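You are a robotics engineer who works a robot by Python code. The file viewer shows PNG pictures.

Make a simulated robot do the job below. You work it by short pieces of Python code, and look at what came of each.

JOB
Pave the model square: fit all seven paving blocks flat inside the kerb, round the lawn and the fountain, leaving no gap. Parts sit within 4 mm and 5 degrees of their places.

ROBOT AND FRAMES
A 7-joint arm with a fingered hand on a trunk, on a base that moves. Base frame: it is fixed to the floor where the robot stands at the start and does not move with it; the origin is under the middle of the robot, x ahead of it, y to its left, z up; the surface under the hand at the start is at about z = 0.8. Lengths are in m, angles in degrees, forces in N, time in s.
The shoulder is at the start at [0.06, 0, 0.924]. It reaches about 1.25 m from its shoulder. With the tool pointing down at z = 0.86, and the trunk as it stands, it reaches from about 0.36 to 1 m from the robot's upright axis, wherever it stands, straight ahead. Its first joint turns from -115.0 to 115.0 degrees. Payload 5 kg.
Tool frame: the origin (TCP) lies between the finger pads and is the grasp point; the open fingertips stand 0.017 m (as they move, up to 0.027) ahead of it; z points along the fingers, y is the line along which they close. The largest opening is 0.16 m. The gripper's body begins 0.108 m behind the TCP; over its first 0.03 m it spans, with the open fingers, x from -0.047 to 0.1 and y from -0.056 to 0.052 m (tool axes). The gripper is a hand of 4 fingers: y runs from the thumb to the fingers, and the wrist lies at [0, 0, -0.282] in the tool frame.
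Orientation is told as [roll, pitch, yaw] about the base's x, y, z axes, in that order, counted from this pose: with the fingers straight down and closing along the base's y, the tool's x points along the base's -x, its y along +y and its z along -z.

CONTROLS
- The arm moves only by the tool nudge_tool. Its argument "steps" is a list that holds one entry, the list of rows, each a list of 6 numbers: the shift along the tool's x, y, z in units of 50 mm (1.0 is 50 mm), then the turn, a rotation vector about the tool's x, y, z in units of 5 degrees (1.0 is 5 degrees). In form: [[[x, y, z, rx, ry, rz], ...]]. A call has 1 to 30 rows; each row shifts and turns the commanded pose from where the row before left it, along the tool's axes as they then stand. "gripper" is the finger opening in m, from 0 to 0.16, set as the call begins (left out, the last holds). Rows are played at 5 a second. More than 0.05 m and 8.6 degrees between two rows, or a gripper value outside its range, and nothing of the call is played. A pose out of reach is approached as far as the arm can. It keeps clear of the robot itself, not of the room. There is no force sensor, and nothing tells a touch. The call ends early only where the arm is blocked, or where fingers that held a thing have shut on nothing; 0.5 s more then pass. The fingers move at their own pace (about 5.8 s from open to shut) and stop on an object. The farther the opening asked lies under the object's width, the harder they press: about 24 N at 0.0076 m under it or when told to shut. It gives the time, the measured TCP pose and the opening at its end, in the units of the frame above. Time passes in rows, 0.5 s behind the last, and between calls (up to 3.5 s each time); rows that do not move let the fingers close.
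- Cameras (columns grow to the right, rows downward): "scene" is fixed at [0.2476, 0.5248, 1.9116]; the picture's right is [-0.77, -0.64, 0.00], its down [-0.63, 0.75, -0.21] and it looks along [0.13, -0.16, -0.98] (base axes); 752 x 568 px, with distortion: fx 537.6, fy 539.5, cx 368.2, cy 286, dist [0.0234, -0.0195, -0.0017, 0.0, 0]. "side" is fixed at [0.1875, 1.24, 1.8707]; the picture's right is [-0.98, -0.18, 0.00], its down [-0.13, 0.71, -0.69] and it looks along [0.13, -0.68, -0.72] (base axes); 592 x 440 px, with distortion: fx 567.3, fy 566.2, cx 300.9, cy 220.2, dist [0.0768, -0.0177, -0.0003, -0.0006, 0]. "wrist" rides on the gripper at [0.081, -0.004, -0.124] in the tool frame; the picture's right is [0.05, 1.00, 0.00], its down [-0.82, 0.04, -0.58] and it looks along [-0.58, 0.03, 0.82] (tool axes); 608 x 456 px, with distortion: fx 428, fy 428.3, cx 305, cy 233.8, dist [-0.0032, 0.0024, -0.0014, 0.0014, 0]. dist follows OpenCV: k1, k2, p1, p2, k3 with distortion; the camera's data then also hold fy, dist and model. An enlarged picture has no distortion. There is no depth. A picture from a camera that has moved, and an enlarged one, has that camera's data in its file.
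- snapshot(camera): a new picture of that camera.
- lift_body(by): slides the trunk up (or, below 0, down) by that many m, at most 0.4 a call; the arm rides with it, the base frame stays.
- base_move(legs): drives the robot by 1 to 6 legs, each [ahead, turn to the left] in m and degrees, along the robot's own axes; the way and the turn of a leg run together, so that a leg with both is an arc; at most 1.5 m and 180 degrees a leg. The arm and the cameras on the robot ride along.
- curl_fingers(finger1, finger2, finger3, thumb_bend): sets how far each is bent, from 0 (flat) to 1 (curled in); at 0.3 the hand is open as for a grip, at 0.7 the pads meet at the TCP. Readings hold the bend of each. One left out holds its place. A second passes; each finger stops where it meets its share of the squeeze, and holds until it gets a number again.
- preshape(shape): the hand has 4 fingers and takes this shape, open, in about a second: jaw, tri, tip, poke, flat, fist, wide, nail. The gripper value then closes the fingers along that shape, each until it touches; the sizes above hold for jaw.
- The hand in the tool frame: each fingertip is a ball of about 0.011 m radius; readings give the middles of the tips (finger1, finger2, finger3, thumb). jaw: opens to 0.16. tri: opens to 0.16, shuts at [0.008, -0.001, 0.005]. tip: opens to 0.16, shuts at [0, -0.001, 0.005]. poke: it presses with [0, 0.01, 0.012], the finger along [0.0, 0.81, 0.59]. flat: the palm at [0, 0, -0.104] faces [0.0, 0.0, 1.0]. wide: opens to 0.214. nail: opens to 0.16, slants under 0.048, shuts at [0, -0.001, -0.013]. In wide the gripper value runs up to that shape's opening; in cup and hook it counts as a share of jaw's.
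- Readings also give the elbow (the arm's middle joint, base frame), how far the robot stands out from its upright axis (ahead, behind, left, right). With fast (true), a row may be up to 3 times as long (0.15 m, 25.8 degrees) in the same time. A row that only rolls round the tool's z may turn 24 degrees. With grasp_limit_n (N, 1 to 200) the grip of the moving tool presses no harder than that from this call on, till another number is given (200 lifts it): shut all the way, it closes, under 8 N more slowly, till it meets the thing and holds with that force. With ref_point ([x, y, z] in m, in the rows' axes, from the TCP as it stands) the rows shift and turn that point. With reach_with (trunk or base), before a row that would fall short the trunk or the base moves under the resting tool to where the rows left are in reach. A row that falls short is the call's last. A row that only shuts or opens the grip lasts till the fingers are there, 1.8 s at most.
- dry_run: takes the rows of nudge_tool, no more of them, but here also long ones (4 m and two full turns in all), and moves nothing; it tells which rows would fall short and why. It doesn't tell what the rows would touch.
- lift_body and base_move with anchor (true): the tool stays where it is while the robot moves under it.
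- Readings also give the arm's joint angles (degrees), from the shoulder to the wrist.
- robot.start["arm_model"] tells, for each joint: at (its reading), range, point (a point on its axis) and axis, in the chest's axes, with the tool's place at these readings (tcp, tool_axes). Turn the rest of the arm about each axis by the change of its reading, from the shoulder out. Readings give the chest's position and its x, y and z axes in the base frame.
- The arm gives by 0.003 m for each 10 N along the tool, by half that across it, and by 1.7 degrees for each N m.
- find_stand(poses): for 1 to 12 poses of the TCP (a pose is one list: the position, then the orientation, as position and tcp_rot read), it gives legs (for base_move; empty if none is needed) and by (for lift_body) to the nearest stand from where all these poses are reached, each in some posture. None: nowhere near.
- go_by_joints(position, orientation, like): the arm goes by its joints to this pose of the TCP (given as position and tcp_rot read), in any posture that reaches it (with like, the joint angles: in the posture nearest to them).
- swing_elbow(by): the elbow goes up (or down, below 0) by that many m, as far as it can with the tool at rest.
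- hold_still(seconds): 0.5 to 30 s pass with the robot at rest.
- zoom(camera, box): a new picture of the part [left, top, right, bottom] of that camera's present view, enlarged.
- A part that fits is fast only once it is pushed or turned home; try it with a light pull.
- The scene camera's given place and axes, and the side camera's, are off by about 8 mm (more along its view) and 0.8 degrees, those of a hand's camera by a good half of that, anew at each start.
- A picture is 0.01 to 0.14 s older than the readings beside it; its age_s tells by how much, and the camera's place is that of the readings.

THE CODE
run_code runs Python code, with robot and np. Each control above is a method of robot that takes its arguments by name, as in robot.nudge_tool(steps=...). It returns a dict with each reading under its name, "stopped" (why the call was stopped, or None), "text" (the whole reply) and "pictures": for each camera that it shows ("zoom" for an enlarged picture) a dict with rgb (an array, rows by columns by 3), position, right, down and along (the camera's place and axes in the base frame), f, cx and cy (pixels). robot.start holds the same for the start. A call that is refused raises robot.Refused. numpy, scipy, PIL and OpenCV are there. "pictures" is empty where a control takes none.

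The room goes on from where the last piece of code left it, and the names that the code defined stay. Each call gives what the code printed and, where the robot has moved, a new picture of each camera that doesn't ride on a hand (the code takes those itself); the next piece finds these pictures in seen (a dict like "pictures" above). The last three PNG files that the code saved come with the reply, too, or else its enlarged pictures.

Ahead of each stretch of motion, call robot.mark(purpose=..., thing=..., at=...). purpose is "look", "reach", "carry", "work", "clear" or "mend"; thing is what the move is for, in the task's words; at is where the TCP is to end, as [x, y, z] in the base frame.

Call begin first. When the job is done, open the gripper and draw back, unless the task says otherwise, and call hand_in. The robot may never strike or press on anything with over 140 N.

Request:
begin()

```text
The code runs in /workdir/runs/start0.
time: 0.0
position: [0.6938, 0.2475, 1.0964]
tcp_rot: [0.0, 0.0, -0.1]
width: 0.1599
shape: jaw
bend: [0.3, 0.3, 0.3, 0.3]
fingertips: [[0.0297, 0.0899, 0.0069], [-0.0002, 0.09, 0.0071], [-0.0298, 0.089, 0.0069], [0.0, -0.0919, 0.0047]]
joint angles: [-9.9, 21.4, 16.5, 74.2, -5.9, 85.2, -64.2]
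elbow: [0.2754, 0.0517, 1.372]
trunk travel left (down, up): [-0.279, 0.711]
robot x, y, heading: [0.0009, -0.0013, 0.0]
stands out: [0.746, 0.31, 0.35, 0.35]
chest position: [0.0003, 0.0001, 0.9243]
chest axes: [[1.0, 0.0, -0.0001], [0.0, 1.0, -0.0002], [0.0001, 0.0002, 1.0]]
at 0 s; pictures: scene, side
```

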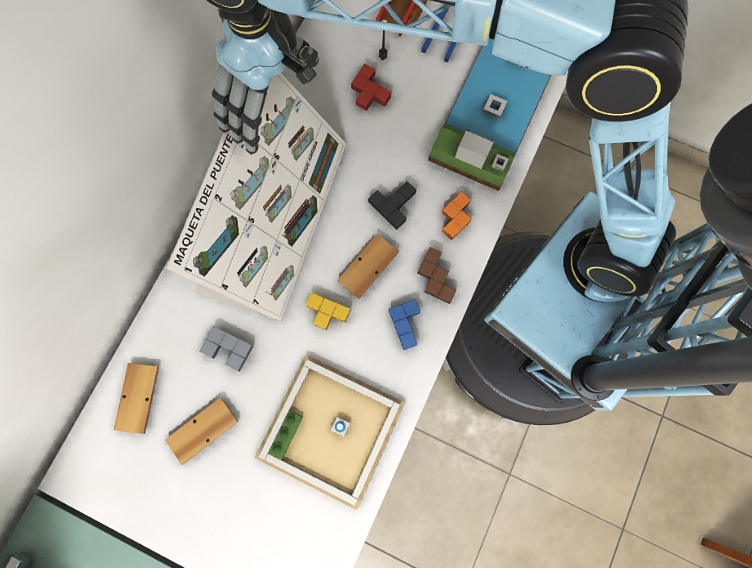

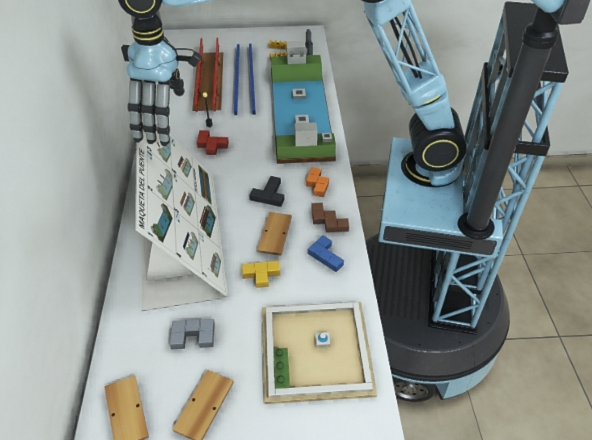

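```python
from PIL import Image
import cv2
print(robot.start.keys())
print(robot.start['arm_model'])
for k,v in robot.start['pictures'].items():
    print(k,{a:b for a,b in v.items() if a!='rgb'})
def zoom(cam,box,name):
    r=robot.zoom(camera=cam,box=box)
    p=r['pictures']['zoom']
    Image.fromarray(p['rgb']).save(name+'.png')
    print(name,p['rgb'].shape,{a:b for a,b in p.items() if a!='rgb'})
    return p
z1=zoom('scene',[245,345,415,515],'z1')
z2=zoom('scene',[295,170,485,360],'z2')
z3=zoom('side',[250,290,390,410],'z3')
```

```text
dict_keys(['stopped', 'text', 'time', 'position', 'tcp_rot', 'width', 'shape', 'bend', 'fingertips', 'joint angles', 'elbow', 'trunk travel left (down, up)', 'robot x, y, heading', 'stands out', 'chest position', 'chest axes', 'pictures', 'arm_model'])
{'at': [-9.94, 21.39, 16.46, 74.23, -5.9, 85.19, -64.18], 'range': [[-112.0, 112.0], [-18.0, 155.0], [-147.0, 147.0], [2.0, 147.0], [-164.0, 164.0], [-115.0, 115.0], [-172.0, 172.0]], 'point': [[0.0599, -0.0001, -0.0999], [0.0599, -0.0001, 0.0001], [0.1137, 0.0093, 0.1395], [0.2751, 0.0499, 0.4498], [0.4125, 0.1114, 0.4803], [0.6936, 0.2474, 0.4542], [0.6936, 0.2475, 0.3842]], 'axis': [[0.0001, 0.0002, -1.0], [-0.1725, 0.985, 0.0001], [0.3591, 0.0628, 0.9312], [-0.4253, 0.8991, 0.1034], [0.8971, 0.4339, -0.0834], [-0.4354, 0.9002, 0.0009], [0.0, 0.001, -1.0]], 'slides': [False, False, False, False, False, False, False], 'tcp': [0.6936, 0.2477, 0.1725], 'tool_axes': [[-1.0, 0.0003, 0.0], [0.0003, 1.0, 0.001], [0.0, 0.001, -1.0]]}
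scene {'position': array([0.2476, 0.5248, 1.9116]), 'right': array([-0.7669, -0.6418,  0.    ]), 'down': array([-0.6278,  0.7503, -0.2072]), 'along': array([ 0.133 , -0.1589, -0.9783]), 'f': 537.6, 'cx': 368.2, 'cy': 286.0, 'fy': 539.5, 'dist': array([ 0.0234, -0.0195, -0.0017,  0.    ,  0.    ]), 'model': 'radial', 'age_s': 0.107}
wrist {'position': array([0.6112, 0.2437, 1.2203]), 'right': array([-4.990e-02,  9.988e-01,  5.000e-04]), 'down': array([0.8157, 0.0405, 0.577 ]), 'along': array([ 0.5763,  0.0291, -0.8168]), 'f': 428.0, 'cx': 305.0, 'cy': 233.8, 'fy': 428.3, 'dist': array([-0.0032,  0.0024, -0.0014,  0.0014,  0.    ]), 'model': 'radial', 'age_s': 0.129}
side {'position': array([0.1875, 1.24  , 1.8707]), 'right': array([-0.9831, -0.1831,  0.    ]), 'down': array([-0.1324,  0.7105, -0.6911]), 'along': array([ 0.1266, -0.6795, -0.7227]), 'f': 567.3, 'cx': 300.9, 'cy': 220.2, 'fy': 566.2, 'dist': array([ 0.0768, -0.0177, -0.0003, -0.0006,  0.    ]), 'model': 'radial', 'age_s': 0.117}
z1 (567, 752, 3) {'position': array([0.2476, 0.5248, 1.9116]), 'right': array([-0.7669, -0.6418,  0.    ]), 'down': array([-0.6278,  0.7503, -0.2072]), 'along': array([ 0.133 , -0.1589, -0.9783]), 'f': 1803.2, 'cx': 503.8, 'cy': -197.2, 'age_s': 0.107}
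z2 (567, 752, 3) {'position': array([0.2476, 0.5248, 1.9116]), 'right': array([-0.7669, -0.6418,  0.    ]), 'down': array([-0.6278,  0.7503, -0.2072]), 'along': array([ 0.133 , -0.1589, -0.9783]), 'f': 1613.1, 'cx': 310.6, 'cy': 345.9, 'age_s': 0.107}
z3 (444, 592, 3) {'position': array([0.1875, 1.24  , 1.8707]), 'right': array([-0.9831, -0.1831,  0.    ]), 'down': array([-0.1324,  0.7105, -0.6911]), 'along': array([ 0.1266, -0.6795, -0.7227]), 'f': 2118.3, 'cx': 224.9, 'cy': -260.6, 'age_s': 0.117}
at 0 s; pictures: z1.png, z2.png, z3.png
```

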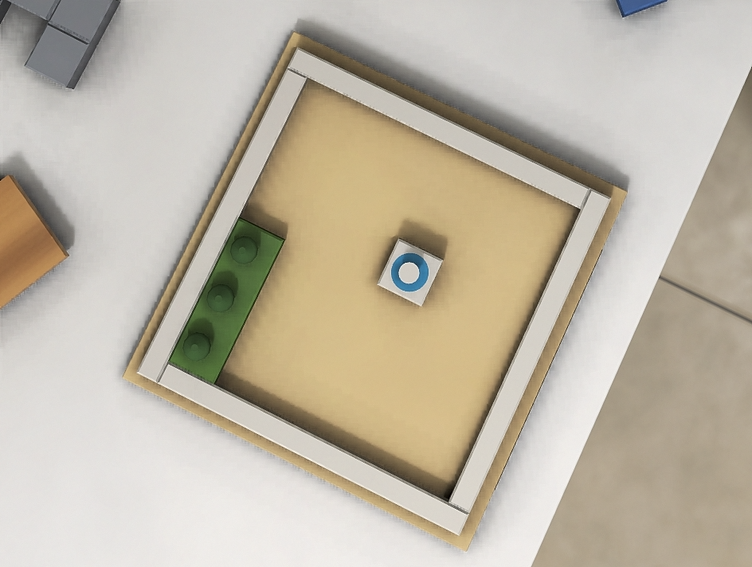

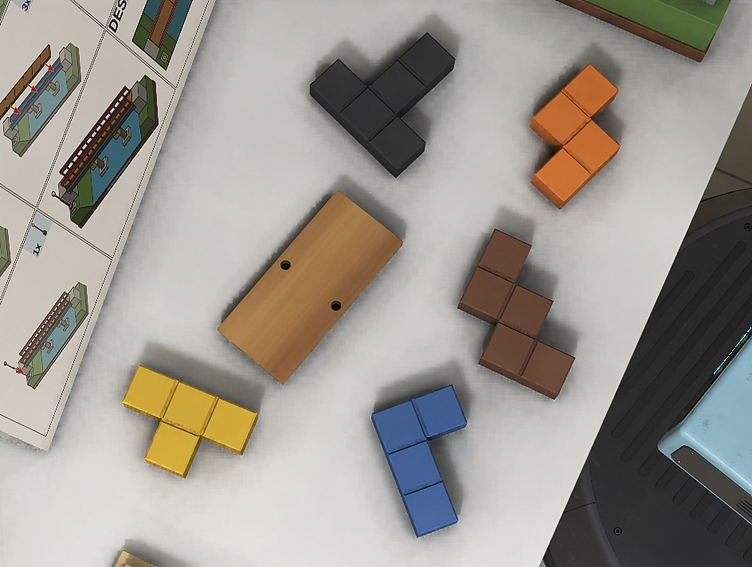

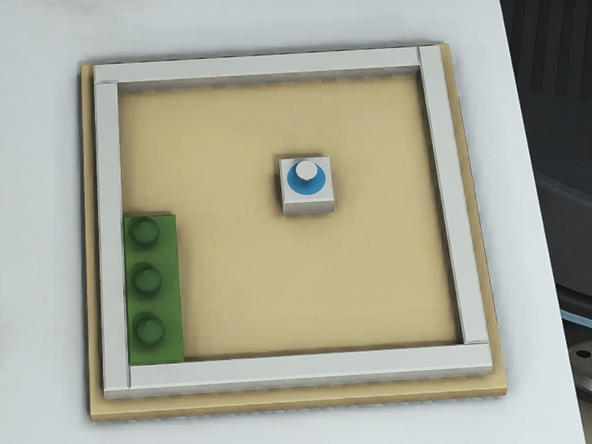

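```python
z4=zoom('scene',[325,45,425,120],'z4')
z5=zoom('scene',[180,310,280,385],'z5')
w0=robot.snapshot(camera='wrist')['pictures']['wrist']
Image.fromarray(w0['rgb']).save('w0.png')
```

```text
z4 (567, 752, 3) {'position': array([0.2476, 0.5248, 1.9116]), 'right': array([-0.7669, -0.6418,  0.    ]), 'down': array([-0.6278,  0.7503, -0.2072]), 'along': array([ 0.133 , -0.1589, -0.9783]), 'f': 4055.5, 'cx': 324.7, 'cy': 1805.3, 'age_s': 0.107}
z5 (567, 752, 3) {'position': array([0.2476, 0.5248, 1.9116]), 'right': array([-0.7669, -0.6418,  0.    ]), 'down': array([-0.6278,  0.7503, -0.2072]), 'along': array([ 0.133 , -0.1589, -0.9783]), 'f': 4058.9, 'cx': 1417.3, 'cy': -179.1, 'age_s': 0.107}
at 0 s; pictures: z4.png, z5.png, w0.png
```

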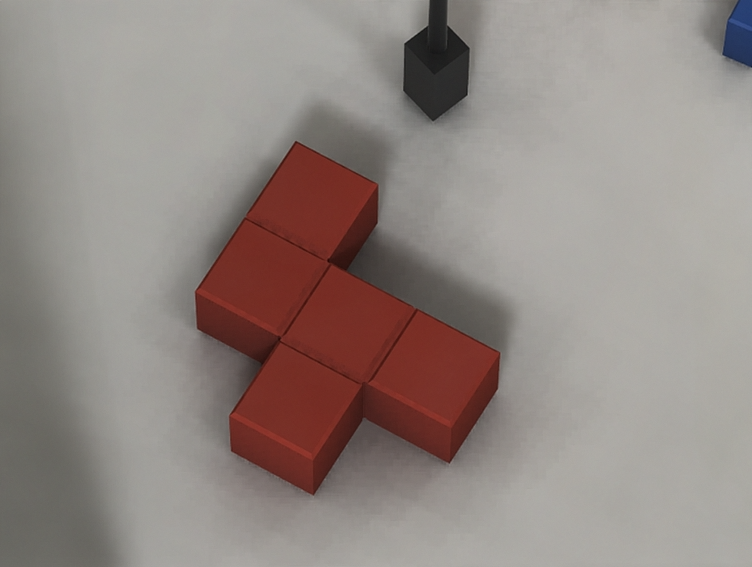

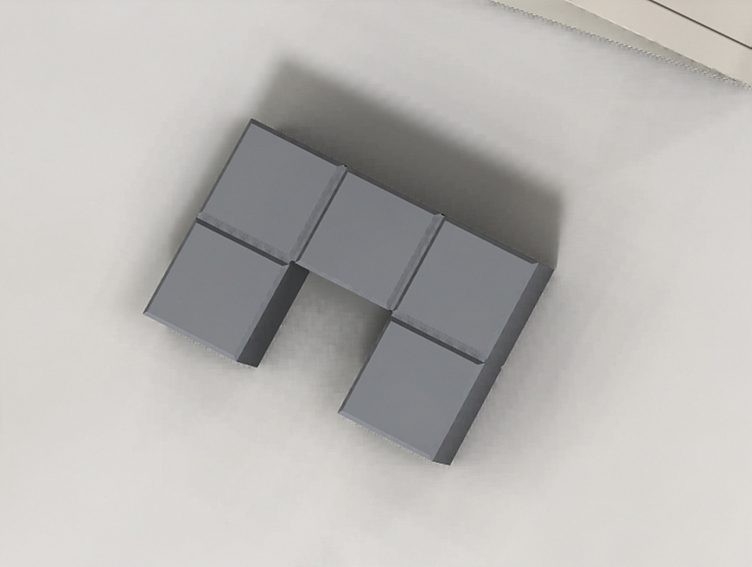

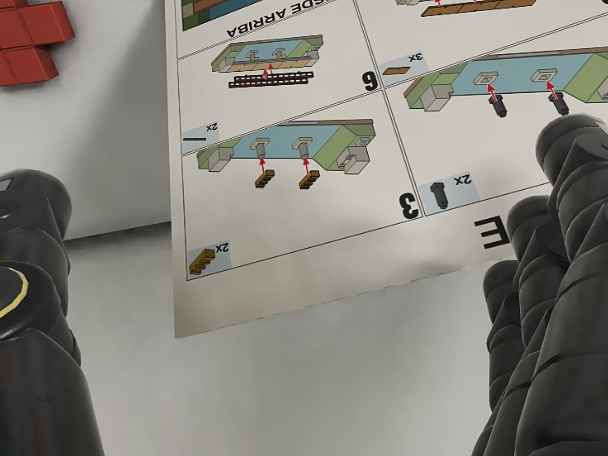

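```python
def zoom(cam,box,name):
    r=robot.zoom(camera=cam,box=box)
    p=r['pictures']['zoom']
    if name: Image.fromarray(p['rgb']).save(name+'.png')
    return p
z6=zoom('side',[230,160,370,300],'z6')
z7=zoom('side',[160,80,270,165],'z7')
z8=zoom('side',[110,120,270,370],'z8')
```

```text
at 0 s; pictures: z6.png, z7.png, z8.png
```

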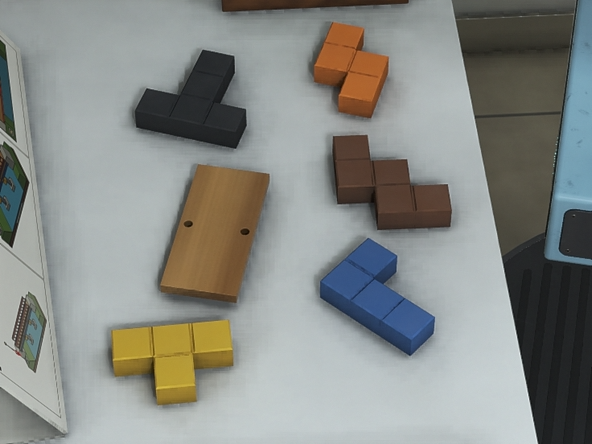

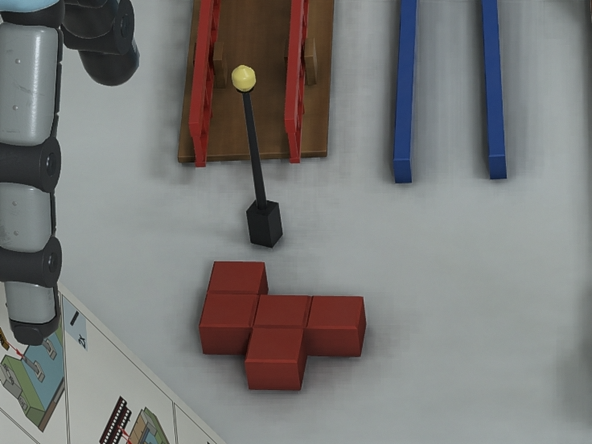

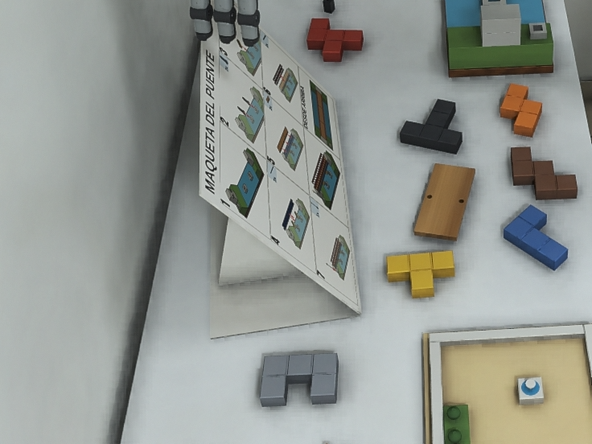

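```python
np.set_printoptions(precision=4,suppress=True,linewidth=160)
def ray(p,uv):
    u,v=uv
    if 'dist' in p:
        K=np.array([[p['f'],0,p['cx']],[0,p.get('fy',p['f']),p['cy']],[0,0,1]])
        x,y=cv2.undistortPoints(np.array([[[u,v]]],float),K,np.array(p['dist']))[0,0]
    else:
        x=(u-p['cx'])/p['f'];y=(v-p['cy'])/p.get('fy',p['f'])
    d=x*np.array(p['right'])+y*np.array(p['down'])+np.array(p['along'])
    return np.array(p['position']),d/np.linalg.norm(d)
def onz(p,uv,z):
    o,d=ray(p,uv);return o+d*(z-o[2])/d[2]
def proj(p,X):
    X=np.atleast_2d(X)-np.array(p['position'])
    x=X@p['right'];y=X@p['down'];z=X@p['along'];x=x/z;y=y/z
    if 'dist' in p:
        k1,k2,p1,p2,k3=p['dist'];r=x*x+y*y;c=1+k1*r+k2*r*r+k3*r**3
        x,y=x*c+2*p1*x*y+p2*(r+2*x*x),y*c+p1*(r+2*y*y)+2*p2*x*y
    return np.c_[p['f']*x+p['cx'],p.get('fy',p['f'])*y+p['cy']]
def tri(*obs):
    A=np.zeros((3,3));b=np.zeros(3);rs=[ray(p,uv) for p,uv in obs]
    for o,d in rs:
        M=np.eye(3)-np.outer(d,d);A+=M;b+=M@o
    X=np.linalg.solve(A,b)
    return X,[round(float(np.linalg.norm(np.cross(X-o,d))),4) for o,d in rs]
S0=robot.start['pictures']['scene'];D0=robot.start['pictures']['side']
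print('kerb outer top')
for a,b in [((298,47),(94,65)),((610,198),(440,45)),((461,534),(492,366)),((138,371),(104,390))]:
    print(tri((z1,a),(z3,b)), onz(z1,a,.82))
print('fountain top',tri((z1,(409,272)),(z3,(306,170))))
print('yellow')
for a,b in [((139,365),(112,330)),((257,412),(231,320)),((183,476),(195,387)),((145,460),(156,389))]:
    print(tri((z2,a),(z6,b)), onz(z2,a,.82))
print('red')
for a,b in [((296,142),(214,262)),((500,352),(364,296)),((314,457),(299,360)),((314,494),(300,390)),((196,291),(200,323))]:
    print(tri((z4,a),(z7,b)), onz(z4,a,.82))
print('lamp base',tri((z4,(434,120)),(z7,(272,247))))
print('poster', tri((S0,(167,268)),(D0,(136,230))),tri((S0,(281,320)),(D0,(227,296))),tri((S0,(345,142)),(D0,(214,181))))
```

```text
kerb outer top
(array([0.3942, 0.542 , 0.8357]), [0.0018, 0.0018]) [0.3946 0.5421 0.82  ]
(array([0.1962, 0.491 , 0.8366]), [0.0009, 0.0009]) [0.1945 0.4904 0.82  ]
(array([0.1446, 0.6881, 0.8321]), [0.002, 0.002]) [0.1414 0.6898 0.82  ]
(array([0.3432, 0.7397, 0.8332]), [0.0019, 0.0019]) [0.3425 0.7421 0.82  ]
fountain top (array([0.2595, 0.5972, 0.8473]), [0.0016, 0.0016])
yellow
(array([0.4759, 0.4356, 0.8395]), [0.0018, 0.0018]) [0.4782 0.4338 0.82  ]
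(array([0.3929, 0.4086, 0.8377]), [0.0008, 0.0008]) [0.3945 0.4066 0.82  ]
(array([0.4042, 0.4735, 0.8364]), [0.0021, 0.0021]) [0.4045 0.4726 0.82  ]
(array([0.4308, 0.4818, 0.8383]), [0.0023, 0.0023]) [0.4315 0.4809 0.82  ]
red
(array([ 0.7225, -0.026 ,  0.8472]), [0.003, 0.003]) [ 0.7314 -0.0398  0.82  ]
(array([ 0.6321, -0.0112,  0.848 ]), [0.0022, 0.0022]) [ 0.6398 -0.0252  0.82  ]
(array([0.6517, 0.0491, 0.848 ]), [0.002, 0.002]) [0.6602 0.0367 0.82  ]
(array([0.6531, 0.0485, 0.8261]), [0.0027, 0.0027]) [0.6525 0.0459 0.82  ]
(array([0.7121, 0.0315, 0.8504]), [0.0028, 0.0028]) [0.7223 0.0175 0.82  ]
lamp base (array([ 0.7032, -0.067 ,  0.8299]), [0.0029, 0.0029])
poster (array([0.629 , 0.5732, 1.073 ]), [0.0015, 0.0015]) (array([0.4901, 0.5167, 0.8196]), [0.0025, 0.0025]) (array([0.6458, 0.1256, 0.7978]), [0.0035, 0.0035])
at 0 s; pictures: none, as the robot has not moved
```

```python
# (row,col) as seen from above in the side camera's orientation
shapes={'red':[(0,0),(1,0),(1,1),(1,2),(2,1)],'grey':[(0,0),(0,1),(0,2),(1,0),(1,2)],
'black':[(0,1),(1,1),(2,0),(2,1),(2,2)],'brown':[(0,0),(1,0),(1,1),(2,1),(2,2)],
'orange':[(0,0),(1,0),(1,1),(2,1)],'blue':[(0,0),(0,1),(1,0),(2,0)],'yellow':[(0,0),(0,1),(0,2),(1,1)]}
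blocked={(3,0),(4,0),(5,0),(2,3)}
def variants(c,flip):
    out={}
    for f in ([0,1] if flip else [0]):
        q=[(r,-k if f else k) for r,k in c]
        for i in range(4):
            m=min(q);key=tuple(sorted((r-m[0],k-m[1]) for r,k in q))
            out.setdefault(key,(f,i)); q=[(-k,r) for r,k in q]
    return out
def solve(flip):
    V={n:variants(c,flip) for n,c in shapes.items()};sols=[]
    def rec(free,left,cur):
        if not left: sols.append(dict(cur));return
        m=min(free)
        for n in left:
            for v,fi in V[n].items():
                cs={(m[0]+r,m[1]+k) for r,k in v}
                if cs<=free: rec(free-cs,[x for x in left if x!=n],cur+[(n,(cs,fi))])
    rec({(r,c) for r in range(6) for c in range(6)}-blocked,list(shapes),[])
    return sols
let={'red':'F','grey':'U','black':'T','brown':'W','orange':'s','blue':'l','yellow':'t'}
for fl in (0,1):
    sols=solve(fl);print('flip',fl,len(sols))
    for s in sols:
        g=[['#']*6 for _ in range(6)]
        for n,(cs,fi) in s.items():
            for r,c in cs:g[r][c]=let[n]
        print('\n'.join(' '.join(r) for r in g),{n:v[1] for n,v in s.items()});print()
cs_={'red':(370,88),'grey':(228,347),'black':(393,205),'brown':(437,275),'orange':(457,216),'blue':(404,324),'yellow':(328,311)}
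cd_={'red':(213,142),'grey':(192,333),'black':(267,191),'brown':(330,218),'orange':(317,182),'blue':(326,253),'yellow':(261,274)}
ZS={};ZD={}
for n in shapes:
    u,v=cs_[n];ZS[n]=zoom('scene',[u-62,v-47,u+62,v+47],None)
    u,v=cd_[n];ZD[n]=zoom('side',[u-49,v-36,u+49,v+36],None)
TS=[zoom('scene',b,None) for b in ([250,348,374,442],[290,348,414,442],[250,420,374,514],[290,420,414,514])]
TD=[zoom('side',b,None) for b in ([255,295,353,368],[285,295,383,368],[255,335,353,408],[285,335,383,408])]
Image.fromarray(TS[2]['rgb']).save('a.png');Image.fromarray(TD[2]['rgb']).save('b.png');Image.fromarray(ZD['yellow']['rgb']).save('c.png')
```

```text
flip 0 1
U U U l l l
U F U W W l
F F F # W W
# t F T s W
# t t T s s
# t T T T s {'grey': (0, 0), 'blue': (0, 3), 'red': (0, 2), 'brown': (0, 2), 'yellow': (0, 1), 'black': (0, 0), 'orange': (0, 0)}

flip 1 1
U U U l l l
U F U W W l
F F F # W W
# t F T s W
# t t T s s
# t T T T s {'grey': (0, 0), 'blue': (0, 3), 'red': (0, 2), 'brown': (0, 2), 'yellow': (0, 1), 'black': (0, 0), 'orange': (0, 0)}
at 0 s; pictures: a.png, b.png, c.png
```

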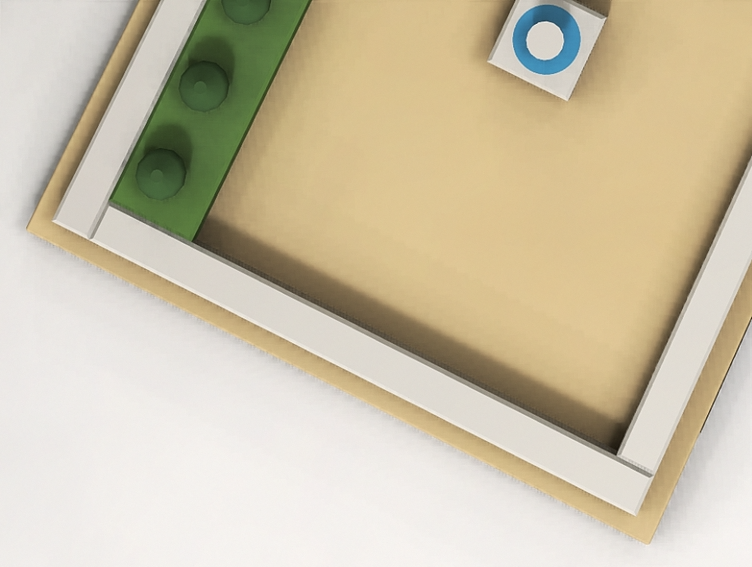

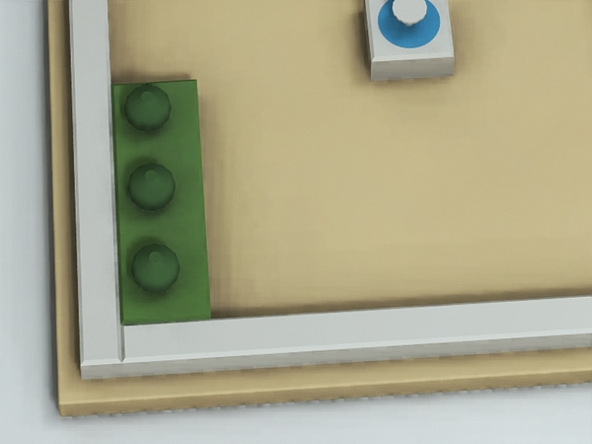

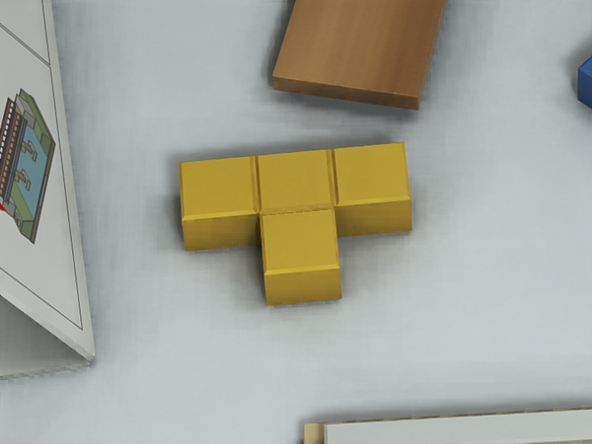

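```python
from scipy.spatial.transform import Rotation as Rot, Slerp
from scipy.optimize import least_squares
from scipy.ndimage import map_coordinates, gaussian_filter, gaussian_filter1d
SOL=solve(0)[0]
def Rz(a):
    a=np.radians(a);return np.array([[np.cos(a),-np.sin(a),0],[np.sin(a),np.cos(a),0],[0,0,1]])
# initial poses from cell centres
cc={'red':(z4,[(312,201),(262,276),(346,323),(433,369),(297,398)]),
'grey':(z5,[(271,190),(368,238),(465,288),(216,289),(411,388)]),
'black':(z2,[(427,60),(398,86),(339,86),(367,115),(396,145)]),
'brown':(z2,[(505,255),(486,293),(525,311),(506,349),(546,369)]),
'orange':(z2,[(589,91),(559,119),(589,148),(559,178)]),
'blue':(z2,[(398,426),(441,410),(414,468),(431,511)]),
'yellow':(z2,[(150,392),(190,408),(229,425),(173,449)])}
G=dict(P=.029,g=.0005,H=.022,c=.0015,z0=.815)
pose={}
for n,(p,uv) in cc.items():
    X=np.array([onz(p,q,.837)[:2] for q in uv]);L=np.array([(c,-r) for r,c in shapes[n]],float)
    a=(X[:,0]+1j*X[:,1]);b=L[:,0]+1j*L[:,1]
    s,t=np.linalg.lstsq(np.c_[b,np.ones(len(b))],a,rcond=None)[0]
    pose[n]=np.array([t.real,t.imag,np.degrees(np.angle(s))]);print(n,pose[n],abs(s),abs(a-s*b-t).max(), X.mean(0))
def up(p,box,k=3):
    im=Image.fromarray(p['rgb']).crop(box);return im.resize((im.width*k,im.height*k),Image.BICUBIC)
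up(ZD['yellow'],(160,120,440,320)).save('a.png');up(ZS['grey'],(190,120,570,440),2).save('b.png');up(TD[3],(300,200,592,444),3).save('c.png')
```

```text
red [   0.7076   -0.0193 -170.871 ] 0.029031430057138888 0.00047221567015051234 [0.68   0.0057]
grey [   0.5629    0.6223 -166.2743] 0.02940221581514581 0.000128963590199064 [0.5315 0.6268]
black [  0.4923   0.1351 173.3721] 0.02966820289183672 0.0010458427543275158 [0.4676 0.1798]
brown [   0.3321    0.2153 -167.133 ] 0.02967500280712807 0.0004728751477691253 [0.3011 0.2447]
orange [  0.3612   0.0836 173.4633] 0.0303018347677994 0.0006702506231133934 [0.3496 0.1154]
blue [   0.3132    0.3545 -119.9056] 0.030706486647194137 0.00028207764215774895 [0.2894 0.3594]
yellow [   0.4565    0.4446 -162.4358] 0.029291875428150108 0.0005637040200661157 [0.4263 0.4428]
at 0 s; pictures: a.png, b.png, c.png
```

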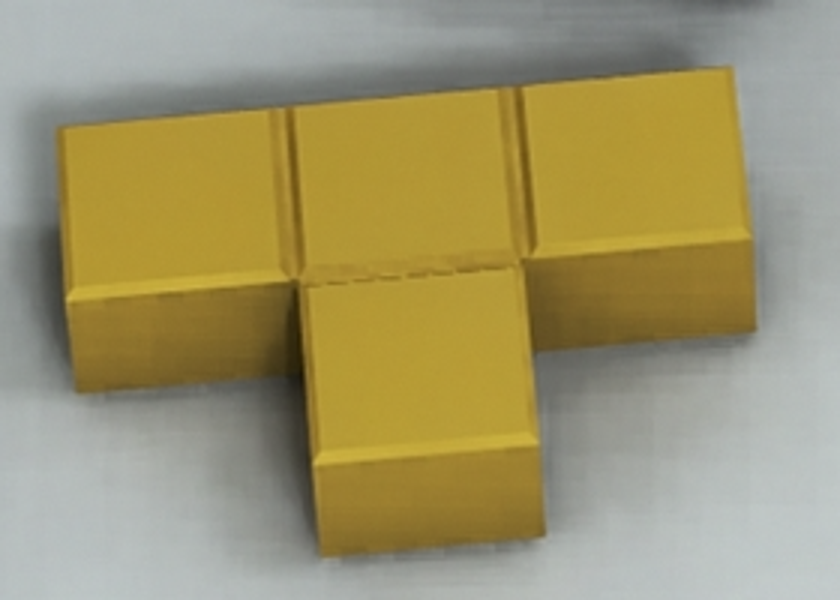

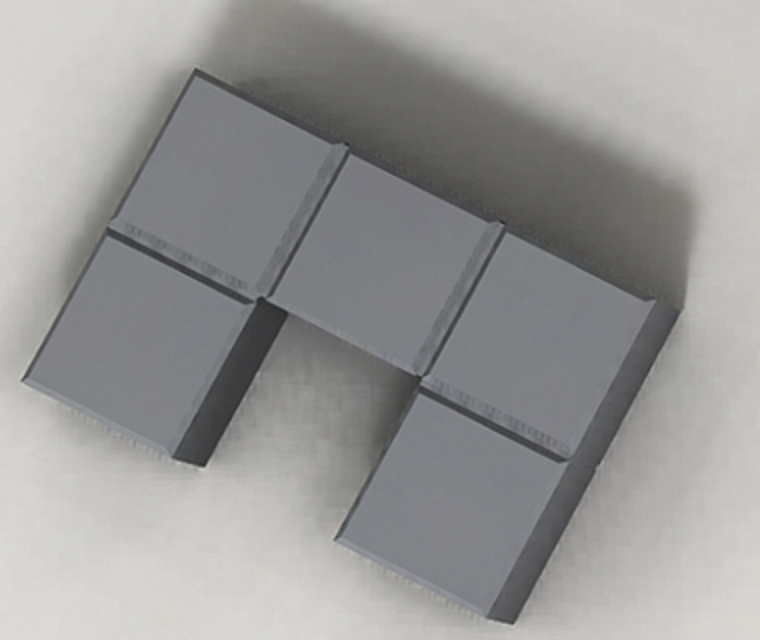

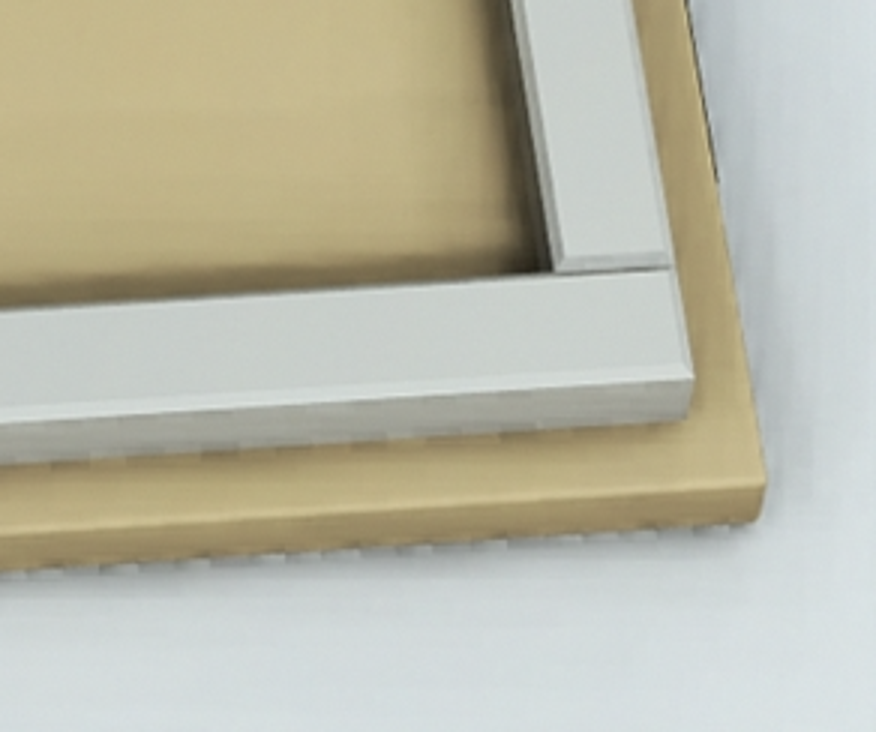

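```python
lib=r'''
def corr_cam(p,c):
    """c: 3 shifts (camera axes, m), 3 turns (camera axes, rad)"""
    R=np.c_[p['right'],p['down'],p['along']]
    U,_,Vt=np.linalg.svd(R);R=U@Vt
    q=dict(p);q['position']=np.array(p['position'])+R@c[:3]
    R=R@Rot.from_rotvec(c[3:6]).as_matrix()
    q['right'],q['down'],q['along']=R.T
    return q
def sides(n):
    cs=set(shapes[n]);out=[]
    for r,c in cs:
        for dr,dc in((0,1),(0,-1),(1,0),(-1,0)):
            if (r+dr,c+dc) not in cs: out.append((np.array([c+dc/2,-r-dr/2,0.]),np.array([dc,-dr,0.])))
    return out
def block_boxes(n,G):
    P,g,H=G['P'],G['g'],G['H'];B=[];cs=set(shapes[n])
    for r,c in cs:
        for dr,dc in((0,0),(0,1),(1,0)):
            if (r+dr,c+dc) in cs:
                B.append([[(c-.5)*P+g,(-r-dr-.5)*P+g,0],[(c+dc+.5)*P-g,(-r+.5)*P-g,H-G['c']]])
    return np.array(B)
def hits(o,X,B,tmax=1.0):
    D=X-o;D=np.where(abs(D)<1e-12,1e-12,D)
    t0=(B[None,:,0]-o)/D[:,None];t1=(B[None,:,1]-o)/D[:,None]
    a=np.minimum(t0,t1).max(2);b=np.maximum(t0,t1).min(2)
    return ((a<b)&(a<tmax)&(b>0)).any(1)
def block_samples(n,G,o,m=7):
    """silhouette samples; o: camera in block frame. rows: cell xy, normal xy, top flag"""
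    rows=[]
    for mid,nv in sides(n):
        t=np.array([-nv[1],nv[0],0]);f=(o-mid*G['P'])@nv
        for s in np.linspace(-.36,.36,m):
            q=mid+s*t;rows.append([q[0],q[1],nv[0],nv[1],0 if f>0 else 1])
    S=np.array(rows);X=block_pts(S,G)
    Xo=X+np.c_[S[:,2:4]*.0012,np.where(S[:,4]>0,.0005,-.0005)]
    return S[~hits(o,Xo,block_boxes(n,G),5)]
def block_pts(S,G):
    return np.c_[S[:,:2]*G['P']-S[:,2:4]*G['g'],S[:,4]*(G['H']-G['c'])]
def feat(p):
    if '_f' not in p:
        p['_f']=gaussian_filter(p['rgb'].astype(np.float32),(.6,.6,0))
    return p['_f']
def measure(p,q,X,T,rng,thr=4,along=3,sig=None):
    """edge points near the projected X (tangent T); q = corrected camera"""
    u=proj(q,X);t=proj(q,X+T*.0005)-u;t/=np.linalg.norm(t,axis=1)[:,None];nn=np.c_[t[:,1],-t[:,0]]
    F=feat(p);h,w=F.shape[:2]
    s=np.arange(-rng-2,rng+2.01,.25);prof=0
    for a in np.linspace(-along,along,5):
        pts=u[:,None]+nn[:,None]*s[None,:,None]+t[:,None]*a
        prof=prof+np.stack([map_coordinates(F[...,k],[pts[...,1],pts[...,0]],order=1,mode='nearest') for k in range(3)],-1)/5
    g=np.linalg.norm(gaussian_filter1d(prof,2,axis=1,order=1),axis=2)*4
    g[:,:8]=0;g[:,-8:]=0
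    gw=g*np.exp(-.5*(s/(sig or rng*1.5))**2)
    i=gw.argmax(1);ar=np.arange(len(u))
    for _ in range(3):
        i=np.clip(i,1,len(s)-2);i=i+np.stack([g[ar,i-1],g[ar,i],g[ar,i+1]],1).argmax(1)-1
    i=np.clip(i,1,len(s)-2)
    a,b,c=g[ar,i-1],g[ar,i],g[ar,i+1];d=s[i]+.25*np.clip(.5*(a-c)/(a-2*b+c-1e-9),-1,1)
    ok=(b>thr)&(i>8)&(i<len(s)-9)&(u[:,0]>4)&(u[:,0]<w-5)&(u[:,1]>4)&(u[:,1]<h-5)&((X-q['position'])@q['along']>0)
    return u+nn*d[:,None],nn,ok
def draw(p,q,segs,pts=None,name=None,k=1):
    im=cv2.resize(p['rgb'].astype(np.uint8),None,fx=k,fy=k,interpolation=cv2.INTER_CUBIC)
    for a,b in segs:
        if min((a-q['position'])@q['along'],(b-q['position'])@q['along'])<.02: continue
        uv=((proj(q,np.array([a,b]))+.5)*k-.5)*16
        if abs(uv).max()<1e6: cv2.line(im,tuple(uv[0].round().astype(int).tolist()),tuple(uv[1].round().astype(int).tolist()),(0,255,255),1,cv2.LINE_AA,4)
    if pts is not None:
        for u in pts: cv2.circle(im,tuple((((u+.5)*k-.5)*16).round().astype(int).tolist()),20,(255,0,255),-1,cv2.LINE_AA,4)
    if name: Image.fromarray(im).save(name+'.png')
    return im
def block_segs(n,G,R,t,levels=(0,1)):
    out=[]
    for mid,nv in sides(n):
        tt=np.array([-nv[1],nv[0],0])
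        for z in levels:
            out.append([R@((mid+s*tt)*G['P']-nv*G['g']+[0,0,z*(G['H']-G['c'])])+t for s in(-.47,.47)])
    return out
'''
open('lib1.py','w').write(lib);exec(lib)
def fit_single(n,p,ps,G,free=('P','g','H'),rngs=(25,12,6,3,3)):
    G=dict(G);ps=ps.copy();q=corr_cam(p,np.zeros(6))
    for it,rng in enumerate(rngs):
        R=Rz(ps[2]);t=np.array([ps[0],ps[1],G['z0']])
        S=block_samples(n,G,R.T@(q['position']-t))
        T=np.c_[-S[:,3],S[:,2],0*S[:,0]]@R.T
        e,nn,ok=measure(p,q,block_pts(S,G)@R.T+t,T,rng)
        S,e,nn=S[ok],e[ok],nn[ok];fr=free if it>0 else ()
        def res(x):
            g=dict(G);g.update({k:v/1000 for k,v in zip(fr,x[3:])})
            return ((proj(q,block_pts(S,g)@Rz(x[2]).T+[x[0]/1000,x[1]/1000,G['z0']])-e)*nn).sum(1)
        r=least_squares(res,np.r_[ps[:2]*1000,ps[2],[G[k]*1000 for k in fr]],loss='soft_l1',f_scale=max(.3,rng/8))
        ps=np.r_[r.x[:2]/1000,r.x[2]];G.update({k:v/1000 for k,v in zip(fr,r.x[3:])})
    return ps,G,np.median(abs(r.fun)),e
poseS={};poseD={};ims=[]
for n in shapes:
    ps,g,m,e=fit_single(n,ZS[n],pose[n],G,free=('P','g'));poseS[n]=ps
    print(n,'S',ps,{k:round(v*1000,2) for k,v in g.items()},round(m,2))
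    a=draw(ZS[n],ZS[n],block_segs(n,g,Rz(ps[2]),np.r_[ps[:2],G['z0']]),e)[61:505,150:600]
    p0=pose[n].copy()
    if n=='red':p0[:2]+=[.001,-.008]
    ps,g,m,e=fit_single(n,ZD[n],p0,G,free=('P','g','H'),rngs=(25,25,12,6,3,3));poseD[n]=ps
    print(n,'D',ps,{k:round(v*1000,2) for k,v in g.items()},round(m,2))
    b=draw(ZD[n],ZD[n],block_segs(n,g,Rz(ps[2]),np.r_[ps[:2],G['z0']]),e)[60:380,70:520]
    ims.append(np.vstack([a,b]))
Image.fromarray(np.hstack(ims[:4])).save('a.png');Image.fromarray(np.hstack(ims[4:])).save('b.png')
```

```text
red S [   0.7091   -0.0207 -170.6156] {'P': np.float64(29.44), 'g': np.float64(0.71), 'H': 22.0, 'c': 1.5, 'z0': 815.0} 0.18
red D [   0.7161   -0.0306 -170.8545] {'P': np.float64(29.96), 'g': np.float64(0.83), 'H': np.float64(22.09), 'c': 1.5, 'z0': 815.0} 0.11
grey S [   0.5631    0.6229 -166.2673] {'P': np.float64(29.5), 'g': np.float64(1.04), 'H': 22.0, 'c': 1.5, 'z0': 815.0} 0.16
grey D [   0.5679    0.6215 -166.2732] {'P': np.float64(29.63), 'g': np.float64(0.99), 'H': np.float64(21.9), 'c': 1.5, 'z0': 815.0} 0.12
black S [  0.4939   0.1343 174.0514] {'P': np.float64(29.52), 'g': np.float64(0.61), 'H': 22.0, 'c': 1.5, 'z0': 815.0} 0.09
black D [  0.4984   0.1279 173.9032] {'P': np.float64(29.87), 'g': np.float64(0.65), 'H': np.float64(21.32), 'c': 1.5, 'z0': 815.0} 0.11
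brown S [   0.3325    0.2146 -166.0227] {'P': np.float64(29.53), 'g': np.float64(0.58), 'H': 22.0, 'c': 1.5, 'z0': 815.0} 0.18
brown D [   0.3357    0.21   -166.36  ] {'P': np.float64(29.77), 'g': np.float64(0.55), 'H': np.float64(21.23), 'c': 1.5, 'z0': 815.0} 0.06
orange S [  0.3609   0.0817 174.5358] {'P': np.float64(29.52), 'g': np.float64(0.96), 'H': 22.0, 'c': 1.5, 'z0': 815.0} 0.07
orange D [  0.3643   0.0752 174.2657] {'P': np.float64(29.92), 'g': np.float64(1.14), 'H': np.float64(22.22), 'c': 1.5, 'z0': 815.0} 0.07
blue S [   0.3128    0.3544 -119.7908] {'P': np.float64(29.59), 'g': np.float64(1.06), 'H': 22.0, 'c': 1.5, 'z0': 815.0} 0.09
blue D [   0.3165    0.3505 -120.0232] {'P': np.float64(29.85), 'g': np.float64(0.55), 'H': np.float64(21.0), 'c': 1.5, 'z0': 815.0} 0.07
yellow S [   0.4611    0.4444 -162.6862] {'P': np.float64(31.94), 'g': np.float64(3.39), 'H': 22.0, 'c': 1.5, 'z0': 815.0} 0.12
yellow D [   0.462     0.4415 -162.7803] {'P': np.float64(29.78), 'g': np.float64(0.57), 'H': np.float64(20.98), 'c': 1.5, 'z0': 815.0} 0.08
at 0 s; pictures: a.png, b.png
```

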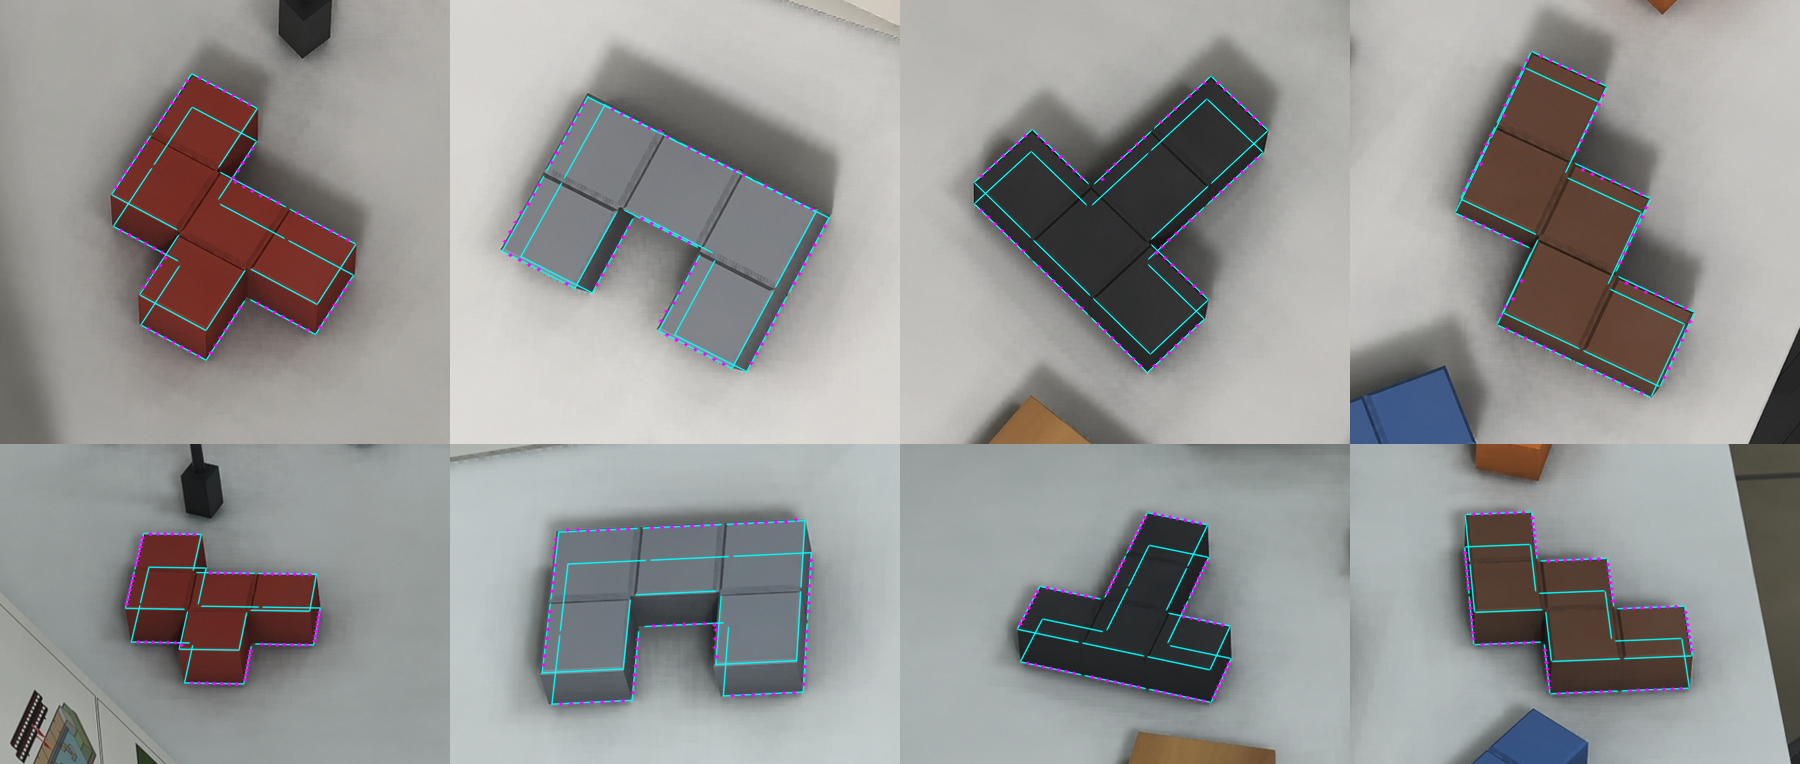

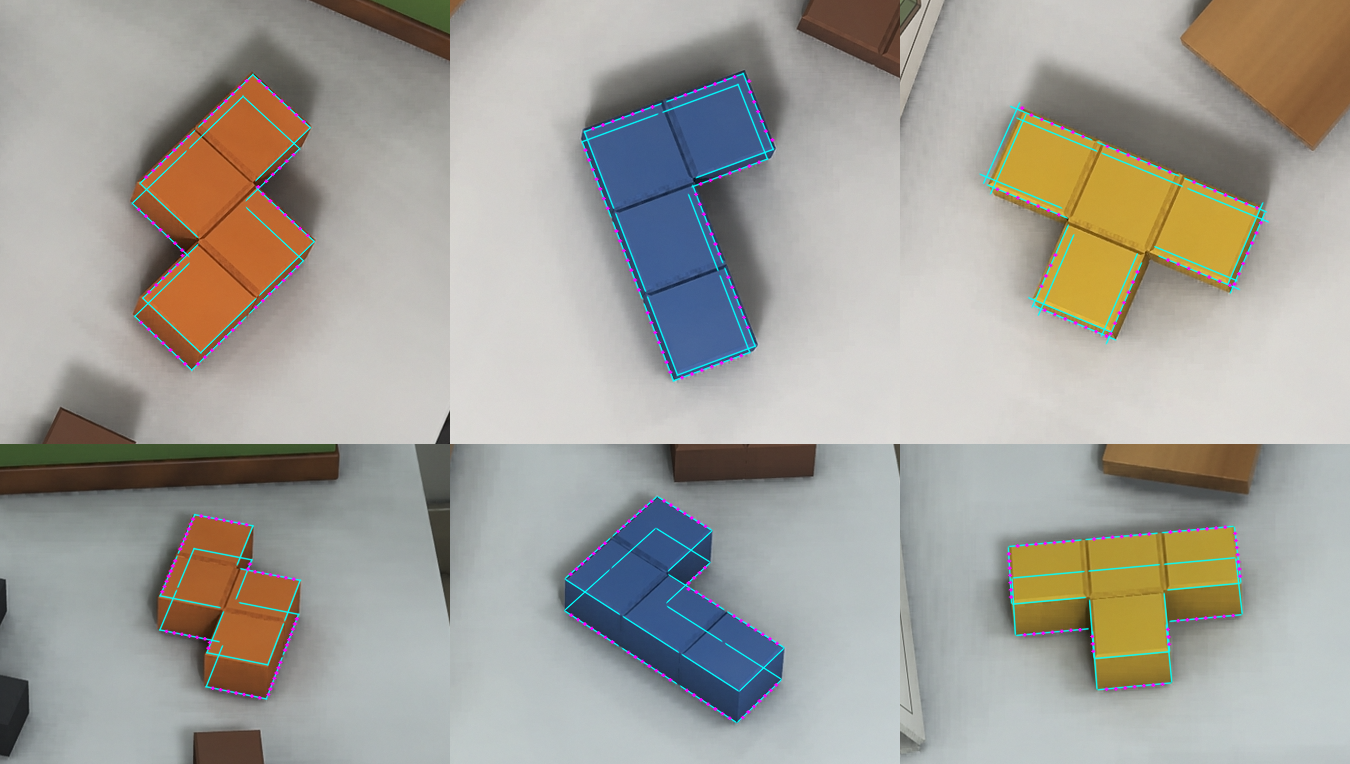

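```python
hS=zoom('scene',[160,0,370,160],'a')
hD=zoom('side',[70,20,250,155],'b')
wz=zoom('wrist',[0,0,140,105],'c')
```

```text
at 0 s; pictures: a.png, b.png, c.png
```

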